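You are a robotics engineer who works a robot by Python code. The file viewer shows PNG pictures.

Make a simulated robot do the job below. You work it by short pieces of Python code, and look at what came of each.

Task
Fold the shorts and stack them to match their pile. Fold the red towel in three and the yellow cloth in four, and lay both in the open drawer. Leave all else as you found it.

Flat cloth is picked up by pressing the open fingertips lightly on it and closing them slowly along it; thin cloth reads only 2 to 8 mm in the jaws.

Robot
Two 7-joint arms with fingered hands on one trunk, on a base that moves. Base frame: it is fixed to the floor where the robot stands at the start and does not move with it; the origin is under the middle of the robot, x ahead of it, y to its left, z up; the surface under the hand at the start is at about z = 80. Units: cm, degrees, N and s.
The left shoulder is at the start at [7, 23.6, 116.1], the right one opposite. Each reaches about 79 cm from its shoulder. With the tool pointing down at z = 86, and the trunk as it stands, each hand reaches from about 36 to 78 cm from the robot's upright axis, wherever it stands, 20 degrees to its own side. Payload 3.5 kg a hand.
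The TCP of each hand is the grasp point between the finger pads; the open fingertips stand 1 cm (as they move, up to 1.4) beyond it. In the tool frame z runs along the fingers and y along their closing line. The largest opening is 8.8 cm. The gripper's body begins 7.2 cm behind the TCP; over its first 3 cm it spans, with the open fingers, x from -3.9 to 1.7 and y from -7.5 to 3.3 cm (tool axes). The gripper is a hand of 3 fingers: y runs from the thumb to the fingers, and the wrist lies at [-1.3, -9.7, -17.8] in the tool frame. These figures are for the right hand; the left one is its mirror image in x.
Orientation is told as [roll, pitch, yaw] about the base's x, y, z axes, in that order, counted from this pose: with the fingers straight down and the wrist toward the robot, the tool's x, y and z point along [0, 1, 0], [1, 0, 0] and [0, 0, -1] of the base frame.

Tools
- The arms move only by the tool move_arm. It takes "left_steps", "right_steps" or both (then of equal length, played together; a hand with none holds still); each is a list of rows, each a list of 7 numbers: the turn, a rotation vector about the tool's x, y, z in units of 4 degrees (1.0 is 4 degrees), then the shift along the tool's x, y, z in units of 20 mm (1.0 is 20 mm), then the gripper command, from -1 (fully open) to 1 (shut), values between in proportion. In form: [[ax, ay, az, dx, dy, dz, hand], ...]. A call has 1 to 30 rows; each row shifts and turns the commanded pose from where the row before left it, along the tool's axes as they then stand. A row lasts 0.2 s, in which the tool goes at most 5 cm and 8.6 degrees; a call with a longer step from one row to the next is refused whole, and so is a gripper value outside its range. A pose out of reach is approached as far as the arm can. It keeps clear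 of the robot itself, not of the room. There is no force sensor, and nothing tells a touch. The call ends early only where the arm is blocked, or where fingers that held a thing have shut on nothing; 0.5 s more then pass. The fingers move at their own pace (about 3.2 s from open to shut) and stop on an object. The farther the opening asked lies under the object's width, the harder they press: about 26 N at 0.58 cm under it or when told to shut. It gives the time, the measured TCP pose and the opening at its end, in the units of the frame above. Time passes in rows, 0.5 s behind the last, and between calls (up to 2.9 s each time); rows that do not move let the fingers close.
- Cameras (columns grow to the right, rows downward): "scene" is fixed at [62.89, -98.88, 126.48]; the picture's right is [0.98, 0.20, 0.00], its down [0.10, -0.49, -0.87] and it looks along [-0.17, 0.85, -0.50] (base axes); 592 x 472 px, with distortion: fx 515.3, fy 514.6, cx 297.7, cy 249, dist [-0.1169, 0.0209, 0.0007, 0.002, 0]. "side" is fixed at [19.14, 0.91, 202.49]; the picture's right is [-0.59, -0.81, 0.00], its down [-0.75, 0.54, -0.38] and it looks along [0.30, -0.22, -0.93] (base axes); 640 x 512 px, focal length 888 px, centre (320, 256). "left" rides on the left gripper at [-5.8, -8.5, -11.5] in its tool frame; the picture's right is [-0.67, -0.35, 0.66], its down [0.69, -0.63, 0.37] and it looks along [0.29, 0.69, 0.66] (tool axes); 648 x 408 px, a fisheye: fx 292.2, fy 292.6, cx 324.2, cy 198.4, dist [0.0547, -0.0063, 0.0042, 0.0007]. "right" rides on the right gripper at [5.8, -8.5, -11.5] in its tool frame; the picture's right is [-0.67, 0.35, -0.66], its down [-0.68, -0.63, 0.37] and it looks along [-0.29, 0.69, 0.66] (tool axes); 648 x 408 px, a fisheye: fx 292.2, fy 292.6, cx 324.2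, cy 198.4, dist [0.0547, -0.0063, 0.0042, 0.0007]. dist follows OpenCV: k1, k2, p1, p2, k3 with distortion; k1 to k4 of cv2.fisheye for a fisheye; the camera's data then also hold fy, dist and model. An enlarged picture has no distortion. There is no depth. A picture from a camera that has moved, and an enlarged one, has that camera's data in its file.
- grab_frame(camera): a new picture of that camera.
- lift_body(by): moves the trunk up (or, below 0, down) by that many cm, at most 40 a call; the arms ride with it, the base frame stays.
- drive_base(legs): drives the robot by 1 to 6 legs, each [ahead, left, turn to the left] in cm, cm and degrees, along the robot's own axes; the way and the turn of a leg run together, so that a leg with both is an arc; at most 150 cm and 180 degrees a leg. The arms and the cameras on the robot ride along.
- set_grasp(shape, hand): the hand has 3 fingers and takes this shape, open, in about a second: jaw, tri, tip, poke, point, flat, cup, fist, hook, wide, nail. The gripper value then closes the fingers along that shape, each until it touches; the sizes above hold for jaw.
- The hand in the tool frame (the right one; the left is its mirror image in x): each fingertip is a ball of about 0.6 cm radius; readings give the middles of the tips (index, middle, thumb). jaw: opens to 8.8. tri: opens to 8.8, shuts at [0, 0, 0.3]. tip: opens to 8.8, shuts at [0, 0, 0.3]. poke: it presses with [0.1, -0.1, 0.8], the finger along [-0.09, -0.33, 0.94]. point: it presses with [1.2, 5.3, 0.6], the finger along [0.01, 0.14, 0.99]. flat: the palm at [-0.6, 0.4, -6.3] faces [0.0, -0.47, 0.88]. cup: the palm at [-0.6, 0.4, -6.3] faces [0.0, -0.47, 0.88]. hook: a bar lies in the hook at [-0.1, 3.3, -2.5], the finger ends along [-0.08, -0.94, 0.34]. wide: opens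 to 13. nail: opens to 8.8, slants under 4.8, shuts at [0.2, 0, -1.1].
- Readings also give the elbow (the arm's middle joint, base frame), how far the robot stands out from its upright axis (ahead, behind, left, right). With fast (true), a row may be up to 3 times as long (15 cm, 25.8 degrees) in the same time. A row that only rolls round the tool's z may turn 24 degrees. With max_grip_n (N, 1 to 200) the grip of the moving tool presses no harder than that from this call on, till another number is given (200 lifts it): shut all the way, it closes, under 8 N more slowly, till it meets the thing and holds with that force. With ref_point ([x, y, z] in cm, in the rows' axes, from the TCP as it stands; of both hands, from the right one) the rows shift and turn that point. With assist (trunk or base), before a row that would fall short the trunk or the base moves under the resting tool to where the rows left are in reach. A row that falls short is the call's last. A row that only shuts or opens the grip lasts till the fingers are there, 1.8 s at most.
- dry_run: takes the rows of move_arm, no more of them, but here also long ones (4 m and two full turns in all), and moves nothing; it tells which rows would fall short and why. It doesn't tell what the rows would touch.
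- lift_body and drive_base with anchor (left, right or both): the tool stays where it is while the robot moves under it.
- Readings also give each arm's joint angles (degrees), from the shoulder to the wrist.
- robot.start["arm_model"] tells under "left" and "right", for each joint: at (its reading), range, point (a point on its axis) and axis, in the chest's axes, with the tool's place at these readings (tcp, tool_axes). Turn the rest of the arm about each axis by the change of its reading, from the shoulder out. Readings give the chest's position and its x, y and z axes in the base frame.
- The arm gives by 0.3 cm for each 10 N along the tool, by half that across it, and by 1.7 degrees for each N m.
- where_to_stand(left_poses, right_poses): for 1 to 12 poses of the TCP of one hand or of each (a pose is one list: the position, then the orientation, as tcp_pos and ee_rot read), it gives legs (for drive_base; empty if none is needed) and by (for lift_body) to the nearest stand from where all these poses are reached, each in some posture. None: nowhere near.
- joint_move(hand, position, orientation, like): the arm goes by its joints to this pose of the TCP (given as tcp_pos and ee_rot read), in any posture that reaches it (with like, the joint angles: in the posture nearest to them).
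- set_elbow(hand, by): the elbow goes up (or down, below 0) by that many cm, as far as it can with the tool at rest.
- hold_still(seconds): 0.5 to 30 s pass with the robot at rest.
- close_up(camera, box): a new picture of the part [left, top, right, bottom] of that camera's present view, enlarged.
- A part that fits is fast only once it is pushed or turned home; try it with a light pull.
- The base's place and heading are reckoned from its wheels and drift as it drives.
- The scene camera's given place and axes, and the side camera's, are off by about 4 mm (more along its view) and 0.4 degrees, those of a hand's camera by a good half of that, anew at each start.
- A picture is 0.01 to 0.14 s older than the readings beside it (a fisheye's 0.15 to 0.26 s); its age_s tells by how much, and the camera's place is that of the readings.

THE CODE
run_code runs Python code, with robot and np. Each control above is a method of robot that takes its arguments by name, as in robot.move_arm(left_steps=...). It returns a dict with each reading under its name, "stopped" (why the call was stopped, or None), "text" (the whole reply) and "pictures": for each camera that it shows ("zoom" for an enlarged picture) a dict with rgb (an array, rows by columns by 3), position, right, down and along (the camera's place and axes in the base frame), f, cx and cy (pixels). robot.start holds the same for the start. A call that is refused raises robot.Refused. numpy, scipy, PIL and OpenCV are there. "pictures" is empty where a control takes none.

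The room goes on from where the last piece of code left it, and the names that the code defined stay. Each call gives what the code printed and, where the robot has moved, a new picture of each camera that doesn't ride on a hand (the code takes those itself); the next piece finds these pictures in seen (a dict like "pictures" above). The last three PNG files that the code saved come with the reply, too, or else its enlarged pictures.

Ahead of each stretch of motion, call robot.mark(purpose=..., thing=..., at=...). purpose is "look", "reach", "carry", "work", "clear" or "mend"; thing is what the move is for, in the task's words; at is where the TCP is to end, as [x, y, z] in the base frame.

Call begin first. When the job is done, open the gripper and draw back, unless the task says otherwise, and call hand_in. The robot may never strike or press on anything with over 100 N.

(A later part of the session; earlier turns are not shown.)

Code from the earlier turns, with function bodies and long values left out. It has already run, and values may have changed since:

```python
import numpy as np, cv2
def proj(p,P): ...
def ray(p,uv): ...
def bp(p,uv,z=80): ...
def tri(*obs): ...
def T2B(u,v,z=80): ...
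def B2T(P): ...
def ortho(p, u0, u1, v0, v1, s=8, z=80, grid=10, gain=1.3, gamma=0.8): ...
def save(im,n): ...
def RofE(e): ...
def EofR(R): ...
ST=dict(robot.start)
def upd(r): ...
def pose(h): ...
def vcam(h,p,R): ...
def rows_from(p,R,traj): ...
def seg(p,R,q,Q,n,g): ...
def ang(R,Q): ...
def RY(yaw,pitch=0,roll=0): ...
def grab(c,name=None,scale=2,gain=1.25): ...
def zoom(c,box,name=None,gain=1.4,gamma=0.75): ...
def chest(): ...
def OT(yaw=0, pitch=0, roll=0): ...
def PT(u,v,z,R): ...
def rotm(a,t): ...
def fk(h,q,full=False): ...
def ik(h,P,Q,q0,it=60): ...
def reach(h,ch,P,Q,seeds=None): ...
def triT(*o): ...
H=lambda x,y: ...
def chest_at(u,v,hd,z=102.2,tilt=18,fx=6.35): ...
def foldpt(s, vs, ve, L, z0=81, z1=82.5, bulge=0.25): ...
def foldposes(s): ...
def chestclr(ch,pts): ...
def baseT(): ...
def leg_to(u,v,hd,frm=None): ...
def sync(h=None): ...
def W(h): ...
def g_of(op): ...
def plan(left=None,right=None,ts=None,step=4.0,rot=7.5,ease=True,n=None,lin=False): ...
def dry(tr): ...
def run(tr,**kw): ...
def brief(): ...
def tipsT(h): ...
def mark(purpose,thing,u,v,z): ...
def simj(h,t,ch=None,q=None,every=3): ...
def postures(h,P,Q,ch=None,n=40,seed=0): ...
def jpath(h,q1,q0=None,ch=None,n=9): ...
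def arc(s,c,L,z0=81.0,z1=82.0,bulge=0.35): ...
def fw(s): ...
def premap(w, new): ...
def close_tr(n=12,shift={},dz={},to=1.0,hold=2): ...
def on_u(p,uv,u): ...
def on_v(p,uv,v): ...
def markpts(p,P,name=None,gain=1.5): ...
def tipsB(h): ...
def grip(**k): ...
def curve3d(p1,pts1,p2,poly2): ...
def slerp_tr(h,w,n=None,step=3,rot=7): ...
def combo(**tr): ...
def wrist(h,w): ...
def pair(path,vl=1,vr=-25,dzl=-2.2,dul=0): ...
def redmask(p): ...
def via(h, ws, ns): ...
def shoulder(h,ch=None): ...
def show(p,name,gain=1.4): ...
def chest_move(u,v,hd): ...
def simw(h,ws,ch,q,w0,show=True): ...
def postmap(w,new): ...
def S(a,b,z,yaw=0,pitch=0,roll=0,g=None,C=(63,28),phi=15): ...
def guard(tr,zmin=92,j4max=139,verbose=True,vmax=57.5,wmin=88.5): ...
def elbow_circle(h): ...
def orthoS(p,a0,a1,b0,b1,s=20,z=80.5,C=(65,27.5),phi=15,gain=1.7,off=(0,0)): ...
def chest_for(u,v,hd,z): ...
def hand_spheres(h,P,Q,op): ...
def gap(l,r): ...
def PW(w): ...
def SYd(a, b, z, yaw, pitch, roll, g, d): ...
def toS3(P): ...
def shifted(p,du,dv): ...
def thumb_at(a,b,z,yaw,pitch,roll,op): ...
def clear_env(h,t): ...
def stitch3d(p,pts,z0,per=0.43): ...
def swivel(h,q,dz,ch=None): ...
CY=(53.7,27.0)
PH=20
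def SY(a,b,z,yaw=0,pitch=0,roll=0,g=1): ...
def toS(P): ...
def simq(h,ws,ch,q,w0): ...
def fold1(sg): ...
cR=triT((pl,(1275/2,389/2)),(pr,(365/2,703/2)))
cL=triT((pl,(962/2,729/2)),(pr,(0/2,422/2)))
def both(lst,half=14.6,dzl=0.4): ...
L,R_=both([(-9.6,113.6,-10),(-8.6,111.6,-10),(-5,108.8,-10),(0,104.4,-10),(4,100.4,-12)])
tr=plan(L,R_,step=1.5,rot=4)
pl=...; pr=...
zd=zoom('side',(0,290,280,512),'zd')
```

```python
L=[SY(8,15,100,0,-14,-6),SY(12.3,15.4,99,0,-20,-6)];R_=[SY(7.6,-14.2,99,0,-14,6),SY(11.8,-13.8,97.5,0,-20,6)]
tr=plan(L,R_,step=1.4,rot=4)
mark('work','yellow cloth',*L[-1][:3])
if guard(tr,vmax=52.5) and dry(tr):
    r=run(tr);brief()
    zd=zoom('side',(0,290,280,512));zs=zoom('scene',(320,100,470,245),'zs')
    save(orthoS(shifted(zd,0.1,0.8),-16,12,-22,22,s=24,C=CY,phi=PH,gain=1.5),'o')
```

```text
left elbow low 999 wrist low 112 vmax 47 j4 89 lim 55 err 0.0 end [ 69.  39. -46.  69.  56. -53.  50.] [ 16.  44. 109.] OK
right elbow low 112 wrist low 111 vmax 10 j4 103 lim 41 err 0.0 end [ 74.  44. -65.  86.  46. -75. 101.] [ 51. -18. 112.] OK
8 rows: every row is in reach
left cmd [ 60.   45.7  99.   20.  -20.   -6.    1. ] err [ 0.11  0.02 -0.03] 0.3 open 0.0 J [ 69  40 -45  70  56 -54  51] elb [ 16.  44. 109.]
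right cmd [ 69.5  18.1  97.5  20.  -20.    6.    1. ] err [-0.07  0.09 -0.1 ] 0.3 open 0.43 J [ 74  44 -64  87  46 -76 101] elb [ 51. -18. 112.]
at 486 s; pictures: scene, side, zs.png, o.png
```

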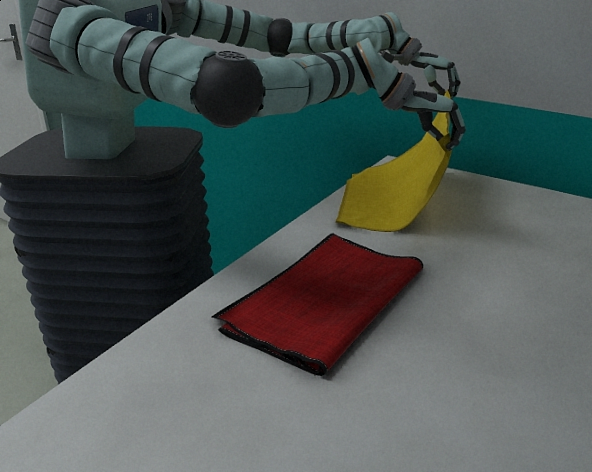

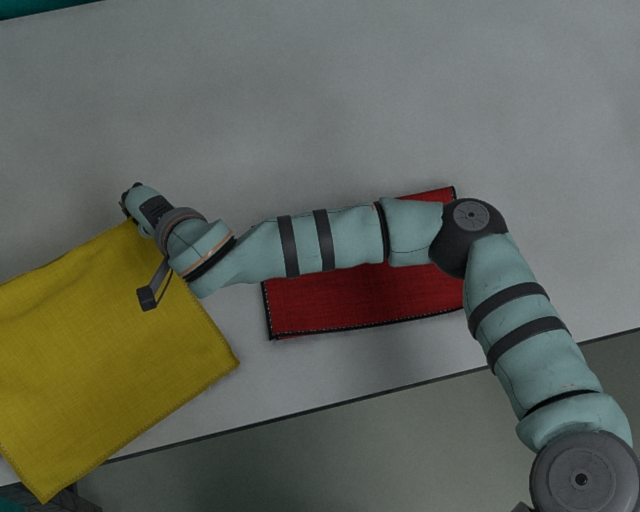

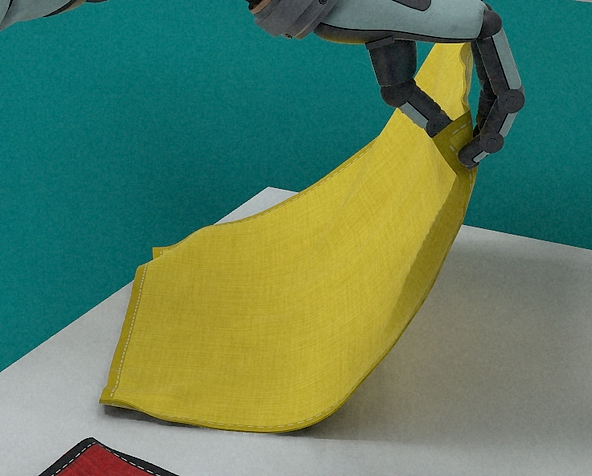

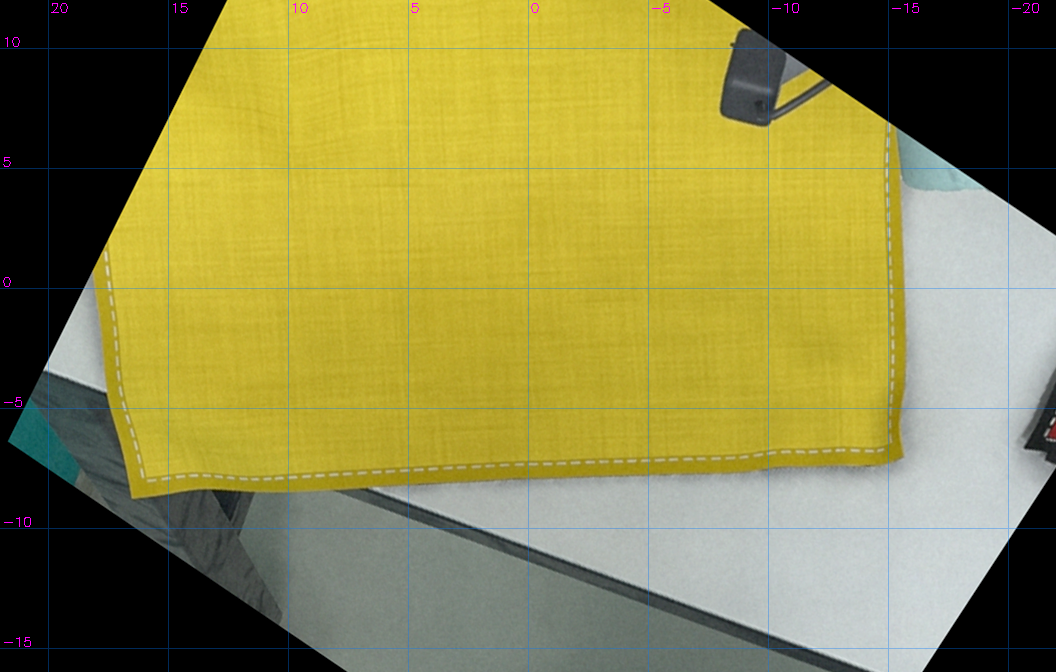

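```python
L=[SY(7.2,15.9,95.7,2,-22,-6),SY(0,15.7,88.7,2,-27,-6),SY(-4.6,15.5,84.2,2,-32,-6)]
R_=[SY(9,-13.4,95.7,2,-22,6),SY(2,-13.6,88.7,2,-27,6),SY(-2.6,-13.8,84.2,2,-32,6)]
tr=plan(L,R_,step=1.7,rot=4)
mark('work','yellow cloth',*L[-1][:3])
print(clear_env('left',tr['left']),clear_env('right',tr['right']),min(gap(a,b) for a,b in zip(tr['left'],tr['right'])))
if guard(tr,vmax=52.5) and dry(tr):
    r=run(tr);brief()
    zd=zoom('side',(0,230,340,512));zs=zoom('scene',(310,120,460,245),'zs')
    save(orthoS(shifted(zd,0.1,0.8),-14,14,-22,22,s=24,C=CY,phi=PH,gain=1.5),'o')
    pl=grab('left');pr=grab('right')
    save(np.hstack([orthoS(pl,-14,14,-22,22,s=16,C=CY,phi=PH,gain=1.2),orthoS(pr,-14,14,-22,22,s=16,C=CY,phi=PH,gain=1.2)]),'o2')
```

```text
(np.float64(85.2), np.float64(48.8)) (np.float64(84.6), np.float64(20.3)) 14.899973738680206
left elbow low 999 wrist low 105 vmax 46 j4 105 lim 39 err 0.0 end [ 25.  43. -38. 105.   3. -45.  77.] [-1. 42. 95.] OK
right elbow low 101 wrist low 94 vmax 10 j4 108 lim 36 err 0.0 end [ 49.  42. -73. 108.   8. -90. 127.] [ 46. -24. 101.] OK
15 rows: every row is in reach
left cmd [ 44.1  40.   84.2  22.  -32.   -6.    1. ] err [ 0.06  0.04 -0.03] 0.0 open 0.0 J [ 25  43 -37 106   3 -45  76] elb [-2. 42. 95.]
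right cmd [ 56.   13.1  84.2  22.  -32.    6.    1. ] err [0.08 0.   0.04] 0.1 open 0.43 J [ 50  42 -74 109   9 -91 128] elb [ 46. -24. 101.]
at 490 s; pictures: scene, side, zs.png, o.png, o2.png
```

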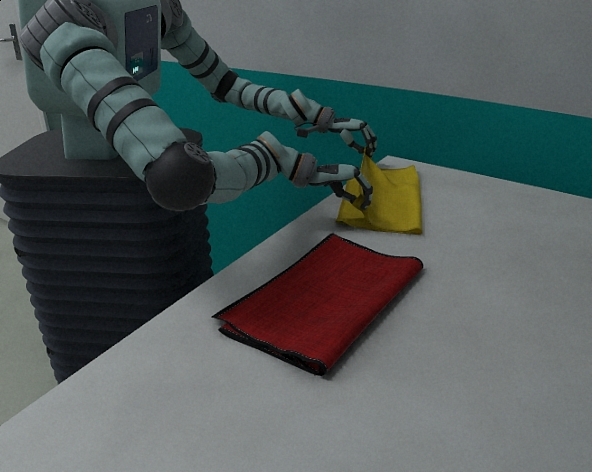

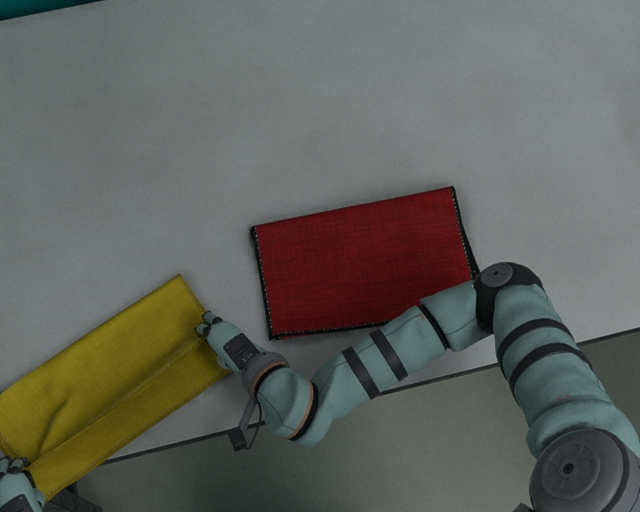

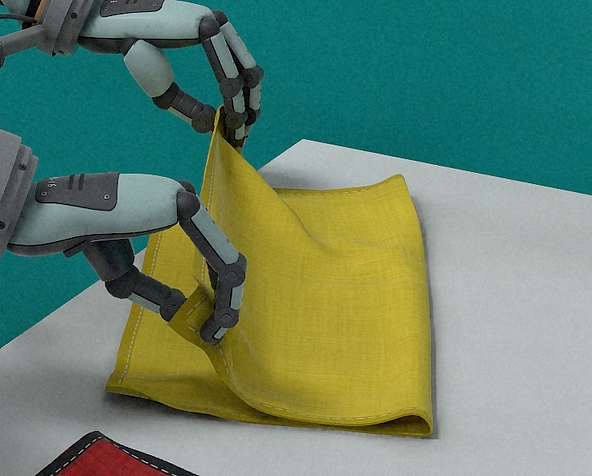

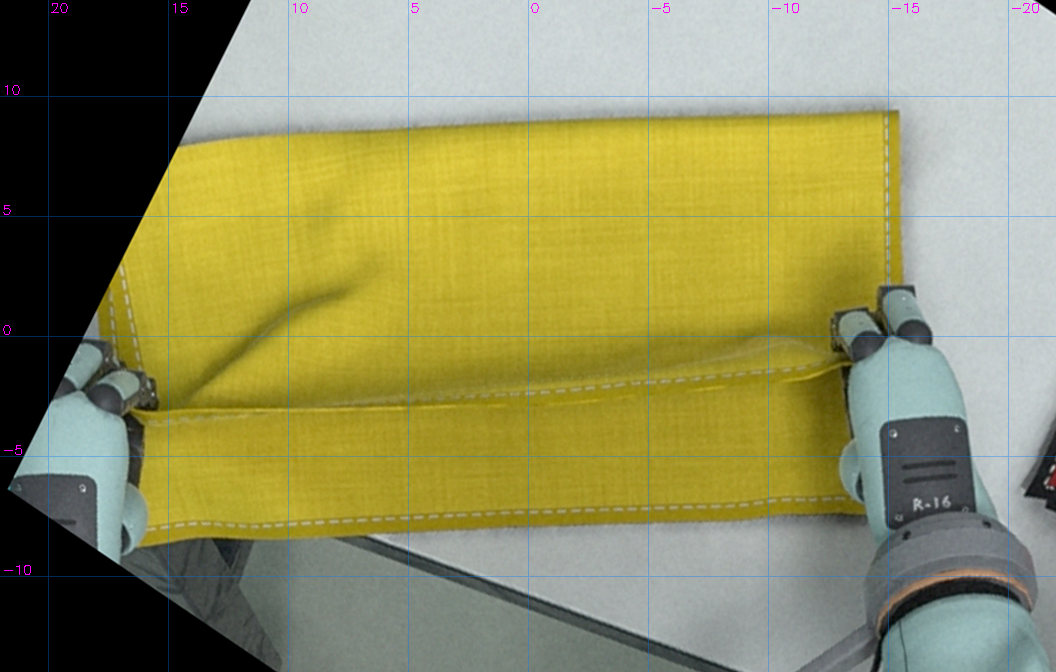

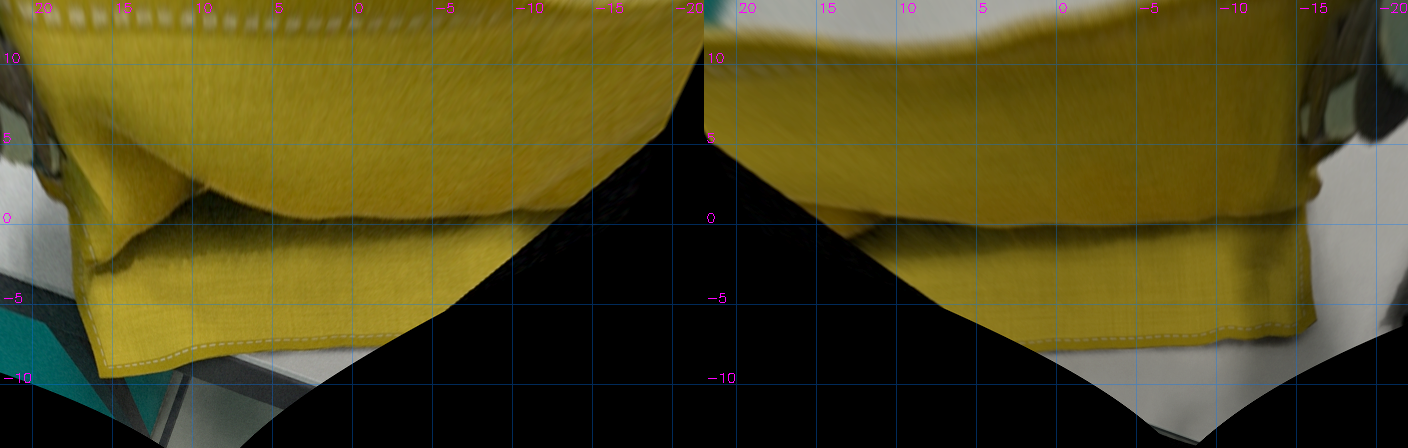

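```python
L=[SY(-7.3,15.7,82.4,2,-38,-5)];R_=[SY(-5.1,-13.8,82.7,2,-38,5)]
tr=plan(L,R_,step=1.2,rot=3)
print(clear_env('left',tr['left']),clear_env('right',tr['right']))
mark('work','yellow cloth',*L[-1][:3])
if guard(tr,vmax=52.5) and dry(tr):
    r=run(tr);brief()
    zd=zoom('side',(0,230,340,512));zs=zoom('scene',(310,120,460,245),'zs')
    save(orthoS(shifted(zd,0.1,0.8),-14,14,-22,22,s=24,C=CY,phi=PH,gain=1.5),'o')
    pl=grab('left','l')
```

```text
Traceback (most recent call last):
  File "code214", line 3, in <module>
    print(clear_env('left',tr['left']),clear_env('right',tr['right']))
          ~~~~~~~~~^^^^^^^^^^^^^^^^^^^
  File "code174", line 7, in clear_env
    m=(c[:,0]+r_>44)&(np.arange(len(c))>2);lo=min(lo,(c[m,2]-r_[m]).min());vm=max(vm,(c[:,1]+r_).max())
                                                     ~~~~~~~~~~~~~~~~~~^^
ValueError: zero-size array to reduction operation minimum which has no identity
at 490 s; pictures: none, as the robot has not moved
```

```python
def clear_env(h,t):
    lo=99;vm=-1e9
    for P,Q,g in t:
        c,r_=hand_spheres(h,P,Q,(1-g)*4.4);c=np.array([B2T(x) for x in c])
        d=np.hypot(np.maximum(44-c[:,0],0),np.maximum(c[:,2]-80.1,0))-r_
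        lo=min(lo,d[3:].min());vm=max(vm,(c[:,1]+r_).max())
    return round(float(lo),1),round(float(vm),1)
print(clear_env('left',tr['left']),clear_env('right',tr['right']))
mark('work','yellow cloth',*L[-1][:3])
if guard(tr,vmax=52.5) and dry(tr):
    r=run(tr);brief()
    zd=zoom('side',(0,230,340,512));zs=zoom('scene',(310,120,460,245),'zs')
    save(orthoS(shifted(zd,0.1,0.8),-14,14,-22,22,s=24,C=CY,phi=PH,gain=1.5),'o')
    pl=grab('left','l')
```

```text
(4.0, 42.4) (2.8, 14.5)
left elbow low 999 wrist low 999 vmax 42 j4 106 lim 38 err 0.0 end [ 16.  38. -33. 106. -15. -38.  79.] [-5. 39. 93.] OK
right elbow low 98 wrist low 91 vmax 4 j4 109 lim 35 err 0.0 end [ 46.  39. -77. 108.  -1. -96. 133.] [ 45. -24.  98.] OK
4 rows: every row is in reach
left cmd [ 41.5  39.3  82.4  22.  -38.   -5.    1. ] err [ 0.03  0.05 -0.01] 0.2 open 0.0 J [ 16  39 -34 106 -16 -38  80] elb [-5. 39. 93.]
right cmd [ 53.6  12.3  82.7  22.  -38.    5.    1. ] err [0.07 0.06 0.04] 0.3 open 0.43 J [ 45  39 -76 109  -2 -96 132] elb [ 45. -24.  98.]
at 491 s; pictures: scene, side, zs.png, o.png, l.png
```

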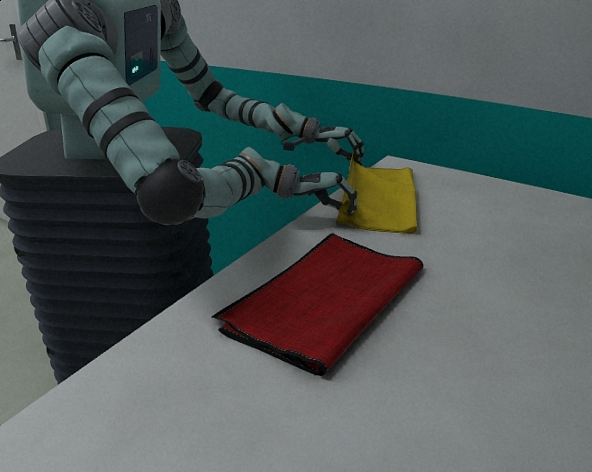

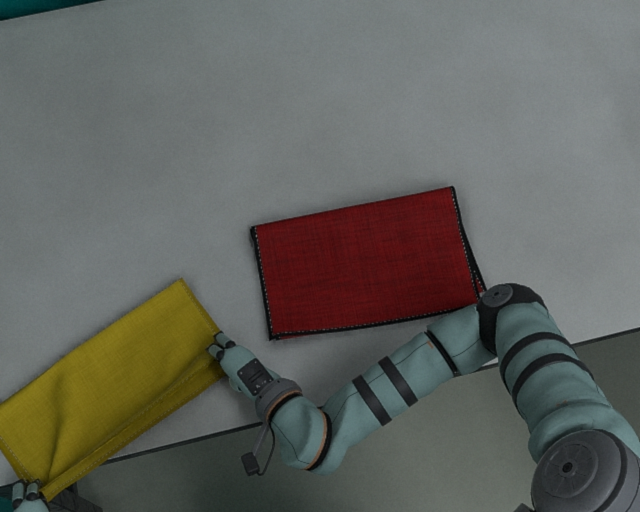

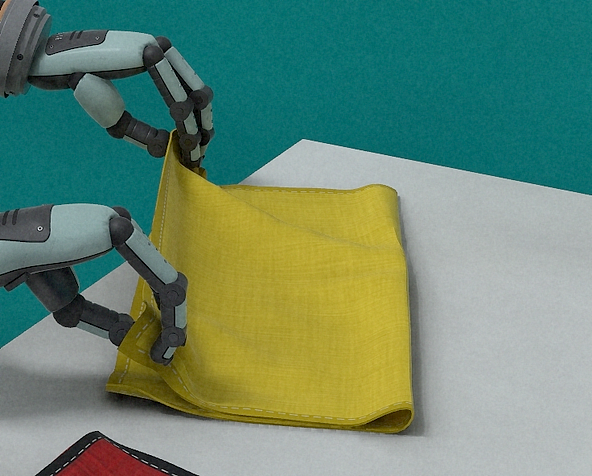

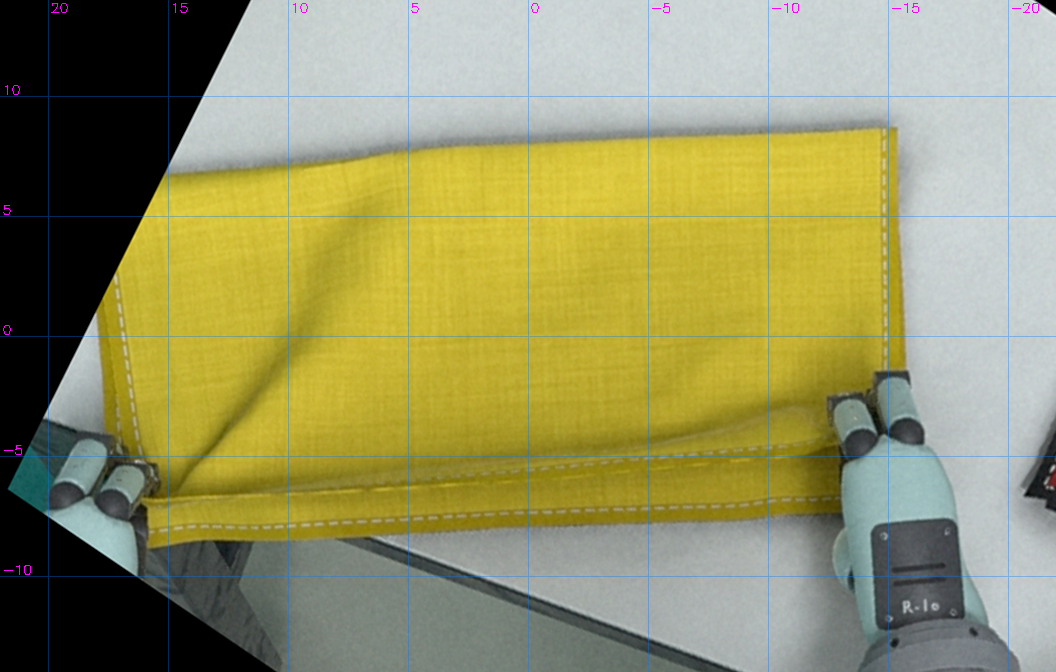

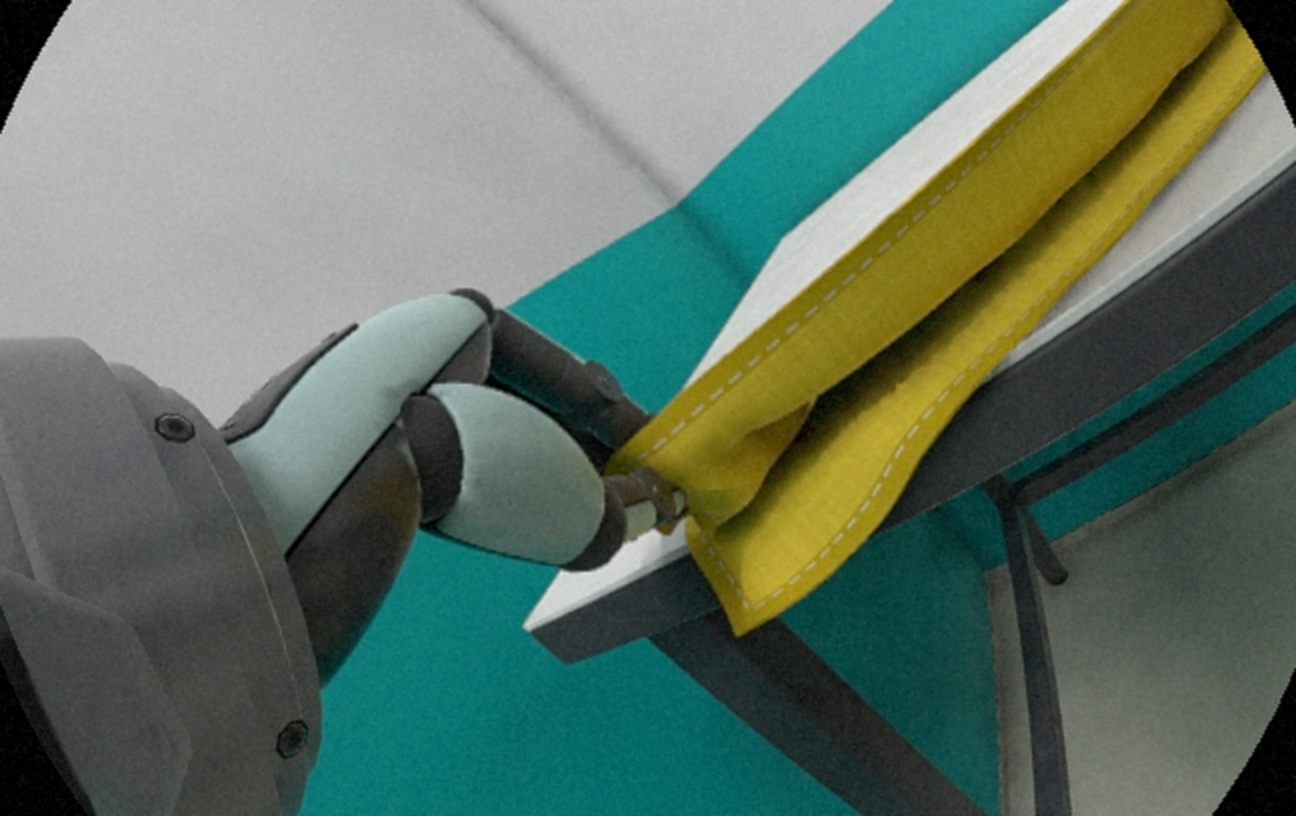

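```python
C2=np.array([53.1,28.0]);P2=23.2
def S2(a,b,z,yaw=0,pitch=0,roll=0,g=1): return S(a,b,z,yaw,pitch,roll,g,C=C2,phi=P2)
def to2(P):
    f=np.radians(P2);P=np.atleast_2d(P);d=P[:,:2]-C2;return np.c_[d@[np.cos(f),np.sin(f)],d@[-np.sin(f),np.cos(f)]].round(2)
L2=[S2(-11.5,18.2,79.8,-33,-50,0,-.3),S2(-5.8,14.2,79.8,-33,-50,0),S2(-5.8,12,85,-45,-40,8),S2(-5.8,7,90,-65,-25,18),S2(-5.8,0,95,-80,-10,25),S2(-5.8,-8,88.5,-85,0,25),S2(-5.8,-14.2,83.3,-85,10,25)]
R2=[S2(5.6,14,86,40,-4,0,-.5),S2(5.6,14,81,40,-4,0),S2(5.6,12,85,50,-5,0),S2(5.6,7,90,65,-10,0),S2(5.6,0,95,80,-15,-10),S2(5.6,-8,88.5,90,-25,-10),S2(5.6,-14,83.3,90,-30,-10)]
print([round(gap(PW(a),PW(b)),1) for a,b in zip(L2,R2)])
qL=np.array(ST['left_joint angles']);qR=np.array(ST['right_joint angles'])
for new in [tuple(baseT()),(6.5,3,31),(8,3,31),(10,2,33),(10,0,38),(12,0,35),(8,5,28),(12,3,30),(14,0,40),(10,4,38)]:
    new=np.array(new,float);ch=chest_move(*new)
    a,qa=simq('left',L2,ch,qL,postmap(W('left'),new));b,qb=simq('right',[S2(0,0,92,20,-15,0)]+R2,ch,qR,postmap(W('right'),new))
    print(new.round(1),a,b,qa[1],qb[2])
```

```text
[9.8, 3.2, 2.3, 3.6, 4.3, 6.8, 6.2]
[ 4.2 -2.9 28.9] {'vm': 50, 'zl': 999, 'j4': 106, 'e': np.float64(0.0), 'lim': 7, 'j6': 0} {'vm': 28, 'zl': 99, 'j4': 108, 'e': np.float64(4.5), 'lim': 6, 'j6': 28} [ 14  31 -20  83 -49  25  66] [  86   -7 -103   22   97  -28   31]
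[ 6.5  3.  31. ] {'vm': 55, 'zl': 999, 'j4': 114, 'e': np.float64(0.0), 'lim': 11, 'j6': 1} {'vm': 30, 'zl': 100, 'j4': 113, 'e': np.float64(0.0), 'lim': 20, 'j6': 41} [ 10  29 -25  93 -52  17  69] [ 77   7 -77  46  61 -44  49]
[ 8.  3. 31.] {'vm': 56, 'zl': 999, 'j4': 118, 'e': np.float64(0.0), 'lim': 13, 'j6': 1} {'vm': 30, 'zl': 100, 'j4': 114, 'e': np.float64(0.0), 'lim': 21, 'j6': 39} [  7  30 -24  95 -53  18  69] [ 76   7 -76  50  58 -47  54]
[10.  2. 33.] {'vm': 55, 'zl': 999, 'j4': 119, 'e': np.float64(0.0), 'lim': 15, 'j6': 1} {'vm': 30, 'zl': 99, 'j4': 115, 'e': np.float64(0.0), 'lim': 23, 'j6': 34} [  7  31 -25  95 -52  20  68] [ 74   8 -74  54  54 -51  59]
[10.  0. 38.] {'vm': 52, 'zl': 999, 'j4': 113, 'e': np.float64(0.0), 'lim': 12, 'j6': 0} {'vm': 30, 'zl': 100, 'j4': 115, 'e': np.float64(0.0), 'lim': 23, 'j6': 31} [ 15  32 -29  89 -48  23  66] [ 73  11 -72  55  52 -53  61]
[12.  0. 35.] {'vm': 53, 'zl': 999, 'j4': 120, 'e': np.float64(0.0), 'lim': 14, 'j6': 0} {'vm': 30, 'zl': 99, 'j4': 115, 'e': np.float64(0.0), 'lim': 27, 'j6': 31} [  7  33 -24  94 -50  24  66] [ 74   6 -72  52  52 -53  61]
[ 8.  5. 28.] {'vm': 58, 'zl': 999, 'j4': 122, 'e': np.float64(0.0), 'lim': 19, 'j6': 1} {'vm': 30, 'zl': 100, 'j4': 115, 'e': np.float64(0.0), 'lim': 20, 'j6': 39} [  2  29 -23  99 -55  15  71] [ 76   7 -77  53  58 -47  54]
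[12.  3. 30.] {'vm': 56, 'zl': 124, 'j4': 127, 'e': np.float64(0.0), 'lim': 17, 'j6': 0} {'vm': 30, 'zl': 99, 'j4': 116, 'e': np.float64(0.0), 'lim': 25, 'j6': 32} [ -1  31 -20 101 -55  21  69] [ 74   5 -74  56  52 -54  62]
[14.  0. 40.] {'vm': 52, 'zl': 999, 'j4': 119, 'e': np.float64(0.0), 'lim': 15, 'j6': 2} {'vm': 30, 'zl': 99, 'j4': 119, 'e': np.float64(0.0), 'lim': 25, 'j6': 20} [ 11  34 -29  93 -48  26  65] [ 69  12 -69  64  47 -62  71]
[10.  4. 38.] {'vm': 55, 'zl': 999, 'j4': 116, 'e': np.float64(0.0), 'lim': 11, 'j6': 2} {'vm': 30, 'zl': 100, 'j4': 122, 'e': np.float64(0.0), 'lim': 17, 'j6': 26} [ 12  30 -32  94 -50  17  68] [ 69  20 -72  70  50 -58  68]
at 491 s; pictures: none, as the robot has not moved
```

```python
import itertools,time
pos=[(14.2,80.5),(12,85),(7,90),(0,95),(-8,88.5),(-14.2,83.3)]
def Lpath(o): return [S2(-5.8,b,z,*x) for (b,z),x in zip(pos,o)]
cands={
'A':[(-10,-38,0),(-15,-22,5),(-35,-8,15),(-65,0,25),(-80,5,25),(-85,10,25)],
'B':[(-10,-38,0),(-20,-25,10),(-45,-10,20),(-70,0,30),(-80,5,30),(-85,10,30)],
'C':[(-5,-38,0),(-10,-20,10),(-30,-5,20),(-60,5,30),(-75,10,30),(-80,12,30)],
'D':[(-20,-35,0),(-25,-15,0),(-45,-3,10),(-70,3,20),(-80,5,20),(-85,10,20)],
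'E':[(-10,-38,0),(-10,-18,0),(-25,0,5),(-55,5,15),(-75,8,20),(-80,10,20)]}
for new in [(8,0,33),(10,0,38),(8,-1,36)]:
    new=np.array(new,float);ch=chest_move(*new)
    b,qb=simq('right',[S2(0,0,92,20,-15,0)]+R2,ch,qR,postmap(W('right'),new));print(new,b)
    for k,o in cands.items():
        Lp=Lpath(o);a,qa=simq('left',Lp,ch,qL,postmap(W('left'),new))
        print('  ',k,a,[int(q[5]) for q in qa],[int(q[4]) for q in qa],[round(gap(PW(x),PW(y)),1) for x,y in zip(Lp,R2[1:])])
```

```text
[ 8.  0. 33.] {'vm': 30, 'zl': 100, 'j4': 112, 'e': np.float64(0.0), 'lim': 24, 'j6': 41}
   A {'vm': 49, 'zl': 999, 'j4': 118, 'e': np.float64(0.0), 'lim': 26, 'j6': 33} [-33, -63, -77, -74, -66, -64] [-21, 20, 50, 67, 67, 65] [1.4, 1.2, 2.0, 2.7, 6.0, 6.2]
   B {'vm': 50, 'zl': 999, 'j4': 119, 'e': np.float64(0.0), 'lim': 25, 'j6': 33} [-33, -59, -66, -67, -63, -60] [-21, 13, 45, 62, 59, 58] [1.4, 0.9, 1.9, 3.0, 6.2, 6.4]
   C {'vm': 44, 'zl': 999, 'j4': 118, 'e': np.float64(0.0), 'lim': 26, 'j6': 39} [-39, -78, -98, -98, -86, -77] [-22, 19, 48, 64, 59, 53] [1.3, 0.5, 1.7, 2.2, 5.5, 5.9]
   D {'vm': 52, 'zl': 999, 'j4': 114, 'e': np.float64(0.0), 'lim': 30, 'j6': 24} [-24, -44, -51, -51, -47, -47] [-13, 34, 61, 77, 74, 78] [1.3, 1.3, 2.0, 2.6, 5.8, 5.9]
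   E {'vm': 48, 'zl': 999, 'j4': 116, 'e': np.float64(0.0), 'lim': 28, 'j6': 33} [-33, -67, -87, -88, -78, -72] [-21, 28, 65, 79, 71, 67] [1.4, 1.3, 2.7, 2.4, 5.3, 5.6]
[10.  0. 38.] {'vm': 30, 'zl': 100, 'j4': 115, 'e': np.float64(0.0), 'lim': 23, 'j6': 31}
   A {'vm': 48, 'zl': 999, 'j4': 118, 'e': np.float64(0.0), 'lim': 26, 'j6': 32} [-32, -61, -75, -71, -63, -61] [-20, 20, 50, 67, 67, 66] [1.4, 1.2, 2.0, 2.7, 6.0, 6.2]
   B {'vm': 49, 'zl': 999, 'j4': 119, 'e': np.float64(0.0), 'lim': 25, 'j6': 32} [-32, -57, -63, -63, -60, -57] [-20, 14, 45, 62, 59, 59] [1.4, 0.9, 1.9, 3.0, 6.2, 6.4]
   C {'vm': 44, 'zl': 999, 'j4': 118, 'e': np.float64(0.0), 'lim': 26, 'j6': 38} [-38, -76, -96, -96, -84, -76] [-21, 20, 49, 65, 60, 54] [1.3, 0.5, 1.7, 2.2, 5.5, 5.9]
   D {'vm': 51, 'zl': 999, 'j4': 113, 'e': np.float64(0.0), 'lim': 31, 'j6': 23} [-23, -42, -47, -45, -42, -42] [-12, 33, 61, 76, 74, 79] [1.3, 1.3, 2.0, 2.6, 5.8, 5.9]
   E {'vm': 48, 'zl': 999, 'j4': 116, 'e': np.float64(0.0), 'lim': 28, 'j6': 32} [-32, -65, -84, -85, -76, -70] [-20, 28, 65, 79, 72, 68] [1.4, 1.3, 2.7, 2.4, 5.3, 5.6]
[ 8. -1. 36.] {'vm': 30, 'zl': 100, 'j4': 112, 'e': np.float64(0.0), 'lim': 25, 'j6': 39}
   A {'vm': 48, 'zl': 999, 'j4': 115, 'e': np.float64(0.0), 'lim': 29, 'j6': 31} [-31, -59, -72, -68, -61, -59] [-20, 21, 51, 68, 69, 68] [1.4, 1.2, 2.0, 2.7, 6.0, 6.2]
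   B {'vm': 49, 'zl': 999, 'j4': 116, 'e': np.float64(0.0), 'lim': 28, 'j6': 31} [-31, -56, -61, -60, -57, -54] [-20, 14, 46, 63, 60, 61] [1.4, 0.9, 1.9, 3.0, 6.2, 6.4]
   C {'vm': 44, 'zl': 999, 'j4': 115, 'e': np.float64(0.0), 'lim': 29, 'j6': 37} [-37, -75, -93, -92, -81, -73] [-21, 20, 49, 65, 61, 55] [1.3, 0.5, 1.7, 2.2, 5.5, 5.9]
   D {'vm': 50, 'zl': 999, 'j4': 110, 'e': np.float64(0.0), 'lim': 33, 'j6': 22} [-22, -39, -44, -41, -38, -39] [-12, 34, 62, 79, 78, 84] [1.3, 1.3, 2.0, 2.6, 5.8, 5.9]
   E {'vm': 47, 'zl': 999, 'j4': 113, 'e': np.float64(0.0), 'lim': 31, 'j6': 31} [-31, -63, -81, -82, -73, -67] [-20, 29, 66, 80, 73, 70] [1.4, 1.3, 2.7, 2.4, 5.3, 5.6]
at 491 s; pictures: none, as the robot has not moved
```

```python
Lp=Lpath(cands['A'])
new=np.array([9,0,36.]);ch=chest_move(*new)
for yaw in (30,40,50,60):
    for pitch,roll in ((-4,0),(5,0),(10,0),(5,10),(10,10),(5,18)):
        w=S2(5.7,13.8,81,yaw,pitch,roll)
        b,qb=simq('right',[S2(0,0,92,20,-15,0),w],ch,qR,postmap(W('right'),new))
        print(yaw,pitch,roll,'gap',round(gap(PW(Lp[0]),PW(w)),1),'e',b['e'],'j4',qb[-1][3],'j6',qb[-1][5],end=' | ')
    print()
```

```text
30 -4 0 gap 0.9 e 0.0 j4 48 j6 -57 | 30 5 0 gap 2.7 e 0.0 j4 33 j6 -59 | 30 10 0 gap 3.8 e 0.3 j4 11 j6 -57 | 30 5 10 gap 4.2 e 0.0 j4 37 j6 -53 | 30 10 10 gap 5.2 e 0.0 j4 22 j6 -56 | 30 5 18 gap 5.4 e 0.0 j4 39 j6 -48 | 
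40 -4 0 gap 1.5 e 0.0 j4 49 j6 -48 | 40 5 0 gap 2.8 e 0.0 j4 33 j6 -54 | 40 10 0 gap 3.7 e 0.3 j4 11 j6 -55 | 40 5 10 gap 4.7 e 0.0 j4 32 j6 -50 | 40 10 10 gap 5.5 e 0.3 j4 11 j6 -53 | 40 5 18 gap 6.2 e 0.0 j4 29 j6 -48 | 
50 -4 0 gap 2.7 e 0.0 j4 47 j6 -41 | 50 5 0 gap 3.5 e 0.0 j4 29 j6 -51 | 50 10 0 gap 4.0 e 0.5 j4 11 j6 -54 | 50 5 10 gap 5.5 e 0.0 j4 18 j6 -50 | 50 10 10 gap 6.0 e 3.4 j4 15 j6 -55 | 50 5 18 gap 7.1 e 0.5 j4 11 j6 -51 | 
60 -4 0 gap 4.3 e 0.0 j4 43 j6 -37 | 60 5 0 gap 4.5 e 0.0 j4 21 j6 -50 | 60 10 0 gap 4.8 e 2.5 j4 15 j6 -55 | 60 5 10 gap 6.6 e 1.7 j4 15 j6 -53 | 60 10 10 gap 6.8 e 2.3 j4 8 j6 -58 | 60 5 18 gap 8.2 e 2.2 j4 8 j6 -57 |
at 491 s; pictures: none, as the robot has not moved
```

```python
new=np.array([10,0,37.])
L=[SY(-7.4,15.7,82.5,2,-38,-5,g_of(2.4))];R_=[SY(-5.2,-13.8,83.2,2,-38,5,g_of(2.4))]
t1=plan(L,R_,n=4,ease=False)
mark('clear','yellow cloth',*SY(-13,16,81)[:3])
r=run(t1)
zs=zoom('scene',(310,120,460,245),'zs0')
Rw=premap(S2(0,-2,93,22,-10,5,g_of(5.5)),new);print(np.round(Rw,1))
L=[SY(-10.5,15.8,82.3,1,-38,-4,g_of(3)),SY(-12.8,16.3,81.6,-3,-38,-2,g_of(4.2)),S2(-13.2,16,80.5,-10,-38,0,g_of(5.5))]
R_=[SY(-8.2,-13.8,83.5,2,-38,5,g_of(3)),SY(-9.3,-13.3,86.5,5,-33,5,g_of(3.8)),Rw]
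tr=plan(L,R_,step=2.5,rot=6)
print(clear_env('left',tr['left']),clear_env('right',tr['right']),min(gap(a,b) for a,b in zip(tr['left'],tr['right'])))
if guard(tr,vmax=52.5) and dry(tr):
    r=run(tr);brief()
    zd=zoom('side',(0,230,340,512));zs=zoom('scene',(310,120,460,245),'zs')
    save(orthoS(shifted(zd,0.1,0.8),-14,14,-22,22,s=24,C=C2,phi=P2,gain=1.5),'o')
    pl=grab('left','l')
```

```text
[ 51.3  16.9  93.   37.1 -10.    5.   -0.2]
(4.8, 41.4) (2.5, 20.7) 14.823567297006534
left elbow low 999 wrist low 999 vmax 39 j4 114 lim 30 err 0.0 end [  4.  45. -33. 113. -26. -30.  80.] [-12.  39.  94.] OK
right elbow low 97 wrist low 91 vmax 7 j4 126 lim 18 err 0.0 end [ 63.  44. -61. 116.  54. -91. 103.] [ 49. -21. 107.] OK
9 rows: every row is in reach
left cmd [ 34.7  37.5  80.5  13.2 -38.    0.   -0.2] err [-0.    0.07  0.01] 0.2 open 5.62 J [  4  45 -33 114 -26 -30  80] elb [-12.  39.  94.]
right cmd [ 51.3  16.9  93.   37.1 -10.    5.   -0.2] err [0.02 0.03 0.  ] 0.2 open 5.26 J [ 63  44 -61 116  54 -92 104] elb [ 50. -21. 107.]
at 495 s; pictures: scene, side, zs.png, o.png, l.png
```

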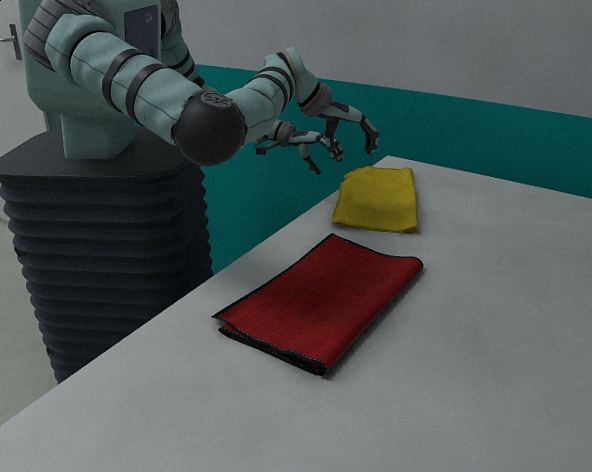

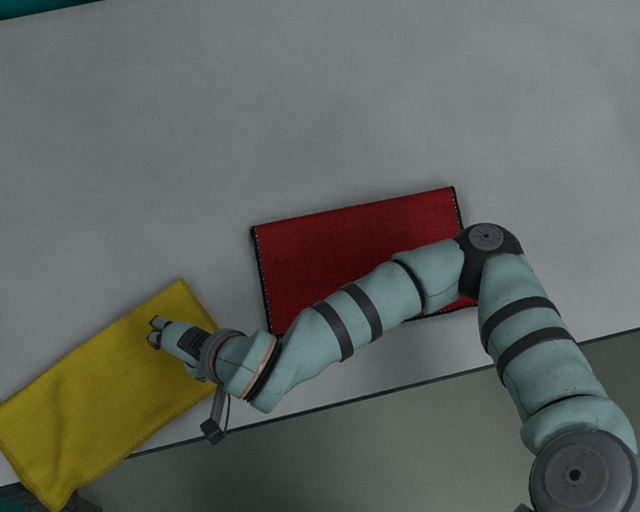

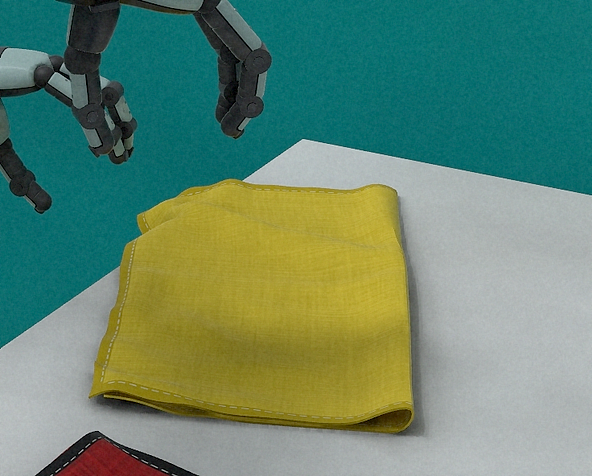

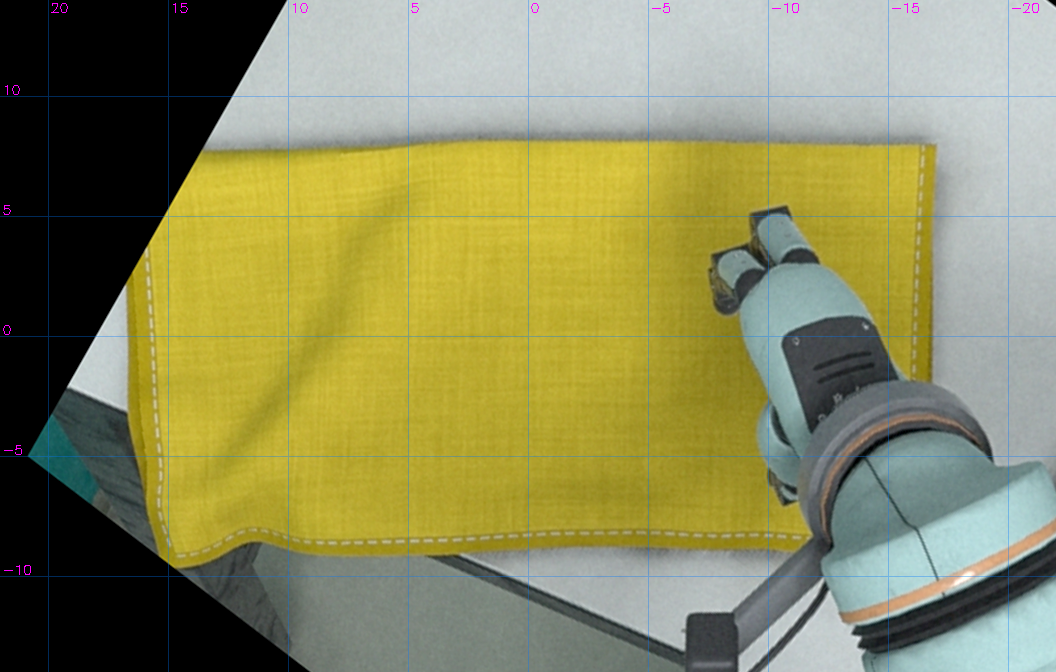

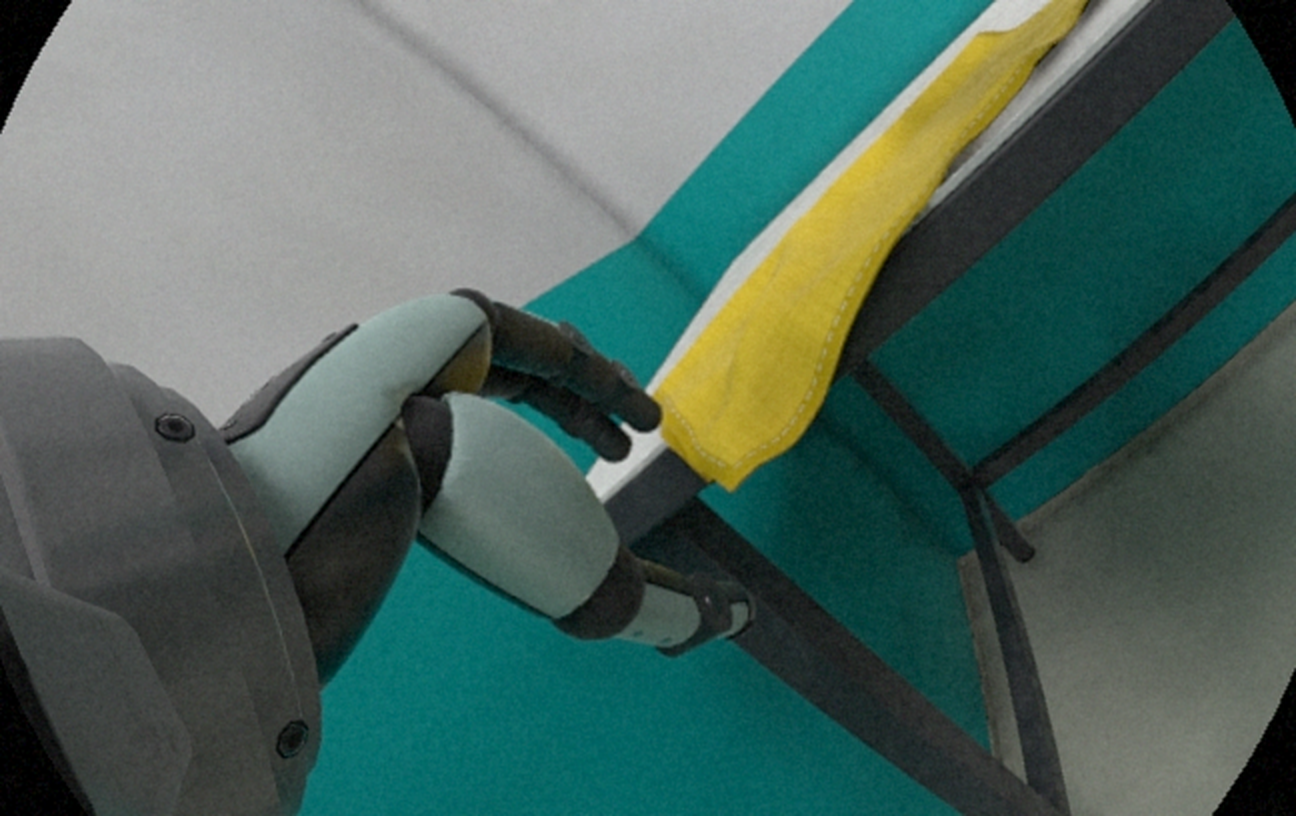

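```python
pl0=pl
mark('reach','yellow cloth',*S2(0,-2,93)[:3])
r=upd(robot.drive_base(legs=[leg_to(*new)],anchor='left'));print(r['stopped'],baseT());sync();brief()
pl=grab('left');pr=grab('right','r');zl=zoom('left',(290,120,480,280),'zl',gain=1.1)
zs=zoom('scene',(320,150,430,240),'zs')
```

```text
None [10.07 -0.17 37.  ]
left cmd [ 34.9  37.5  80.5  13.2 -37.9  -0.2  -0.2] err [0. 0. 0.] 0.0 open 5.62 J [  3  44 -38 118 -27 -29  76] elb [-12.  38.  94.]
right cmd [ 54.1  26.   93.   44.9 -10.1   4.8  -0.2] err [0. 0. 0.] 0.0 open 5.26 J [ 63  44 -61 116  54 -93 104] elb [ 58. -12. 107.]
at 497 s; pictures: scene, side, r.png, zl.png, zs.png
```

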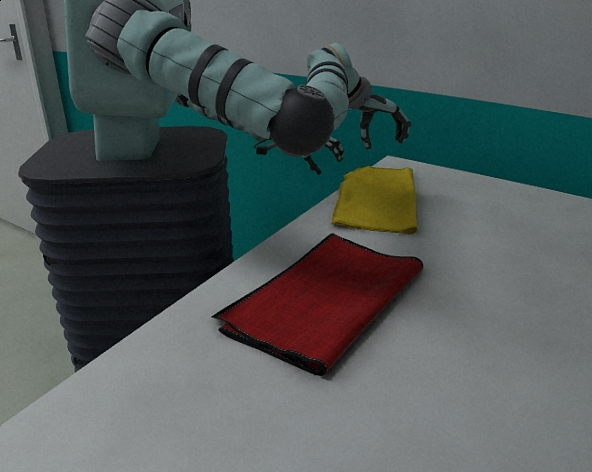

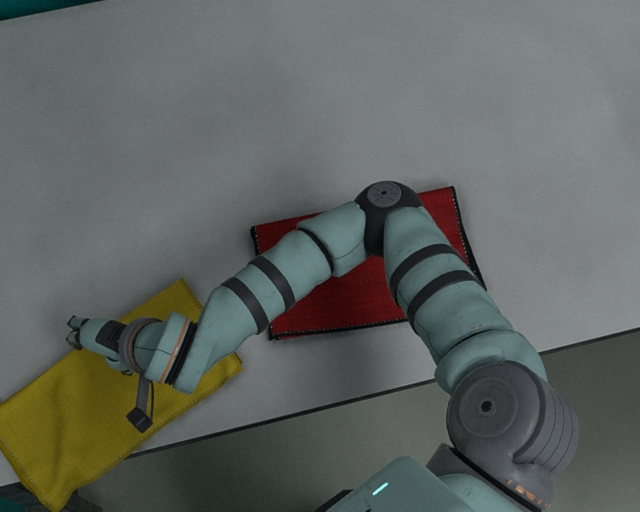

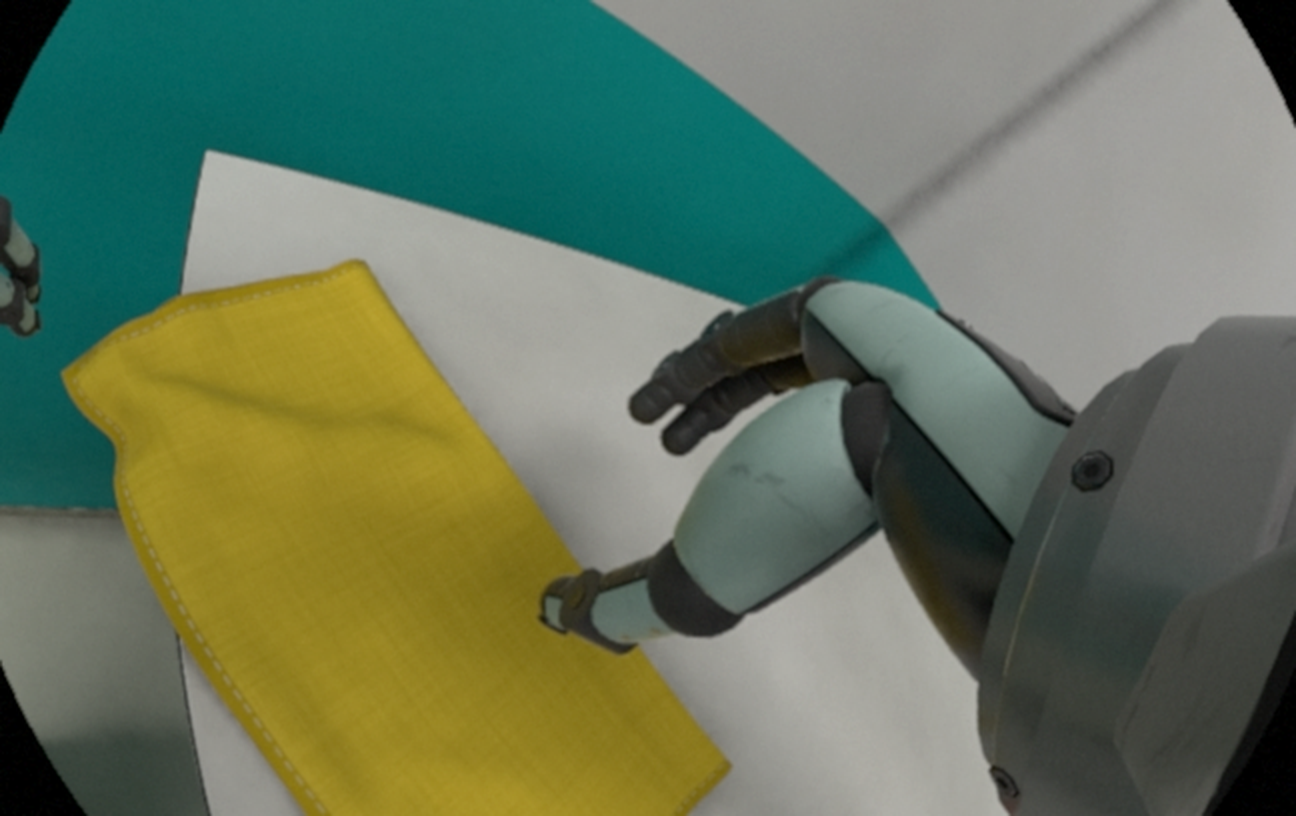

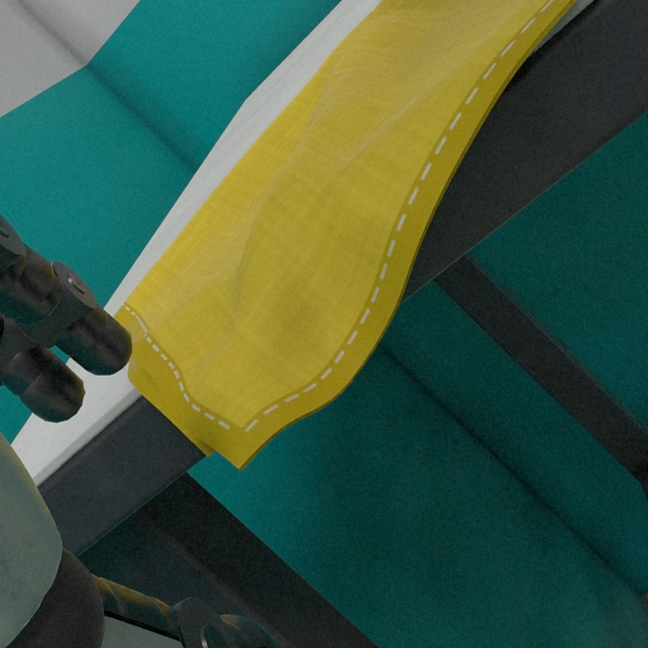

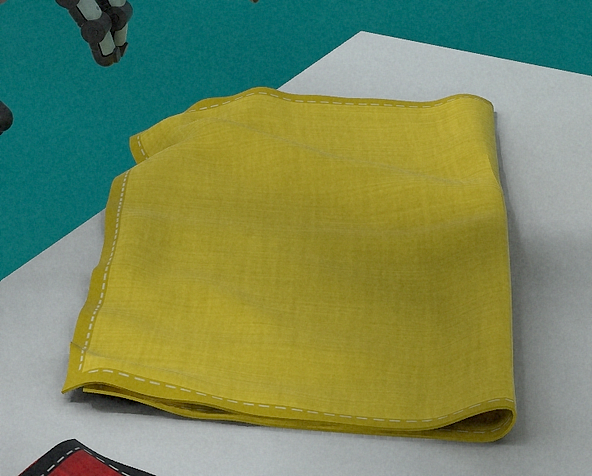

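```python
zr=zoom('right',(10,110,210,270),'zr',gain=1.1)
zd=zoom('side',(0,420,140,512),'zd')
print('edge R',[B2T(x).round(1) for x in bp(pr,np.array([[207,151],[182,292],[178,640],[208,810]])/2,80.1)])
save(orthoS(pr,-14,14,-22,22,s=24,C=C2,phi=P2,gain=1.2,z=80.8),'o')
```

```text
edge R [array([44.1, 52.8, 80.1]), array([44.1, 42.1, 80.1]), array([44. , 26.6, 80.1]), array([44. , 20.8, 80.1])]
at 497 s; pictures: zr.png, zd.png, o.png
```

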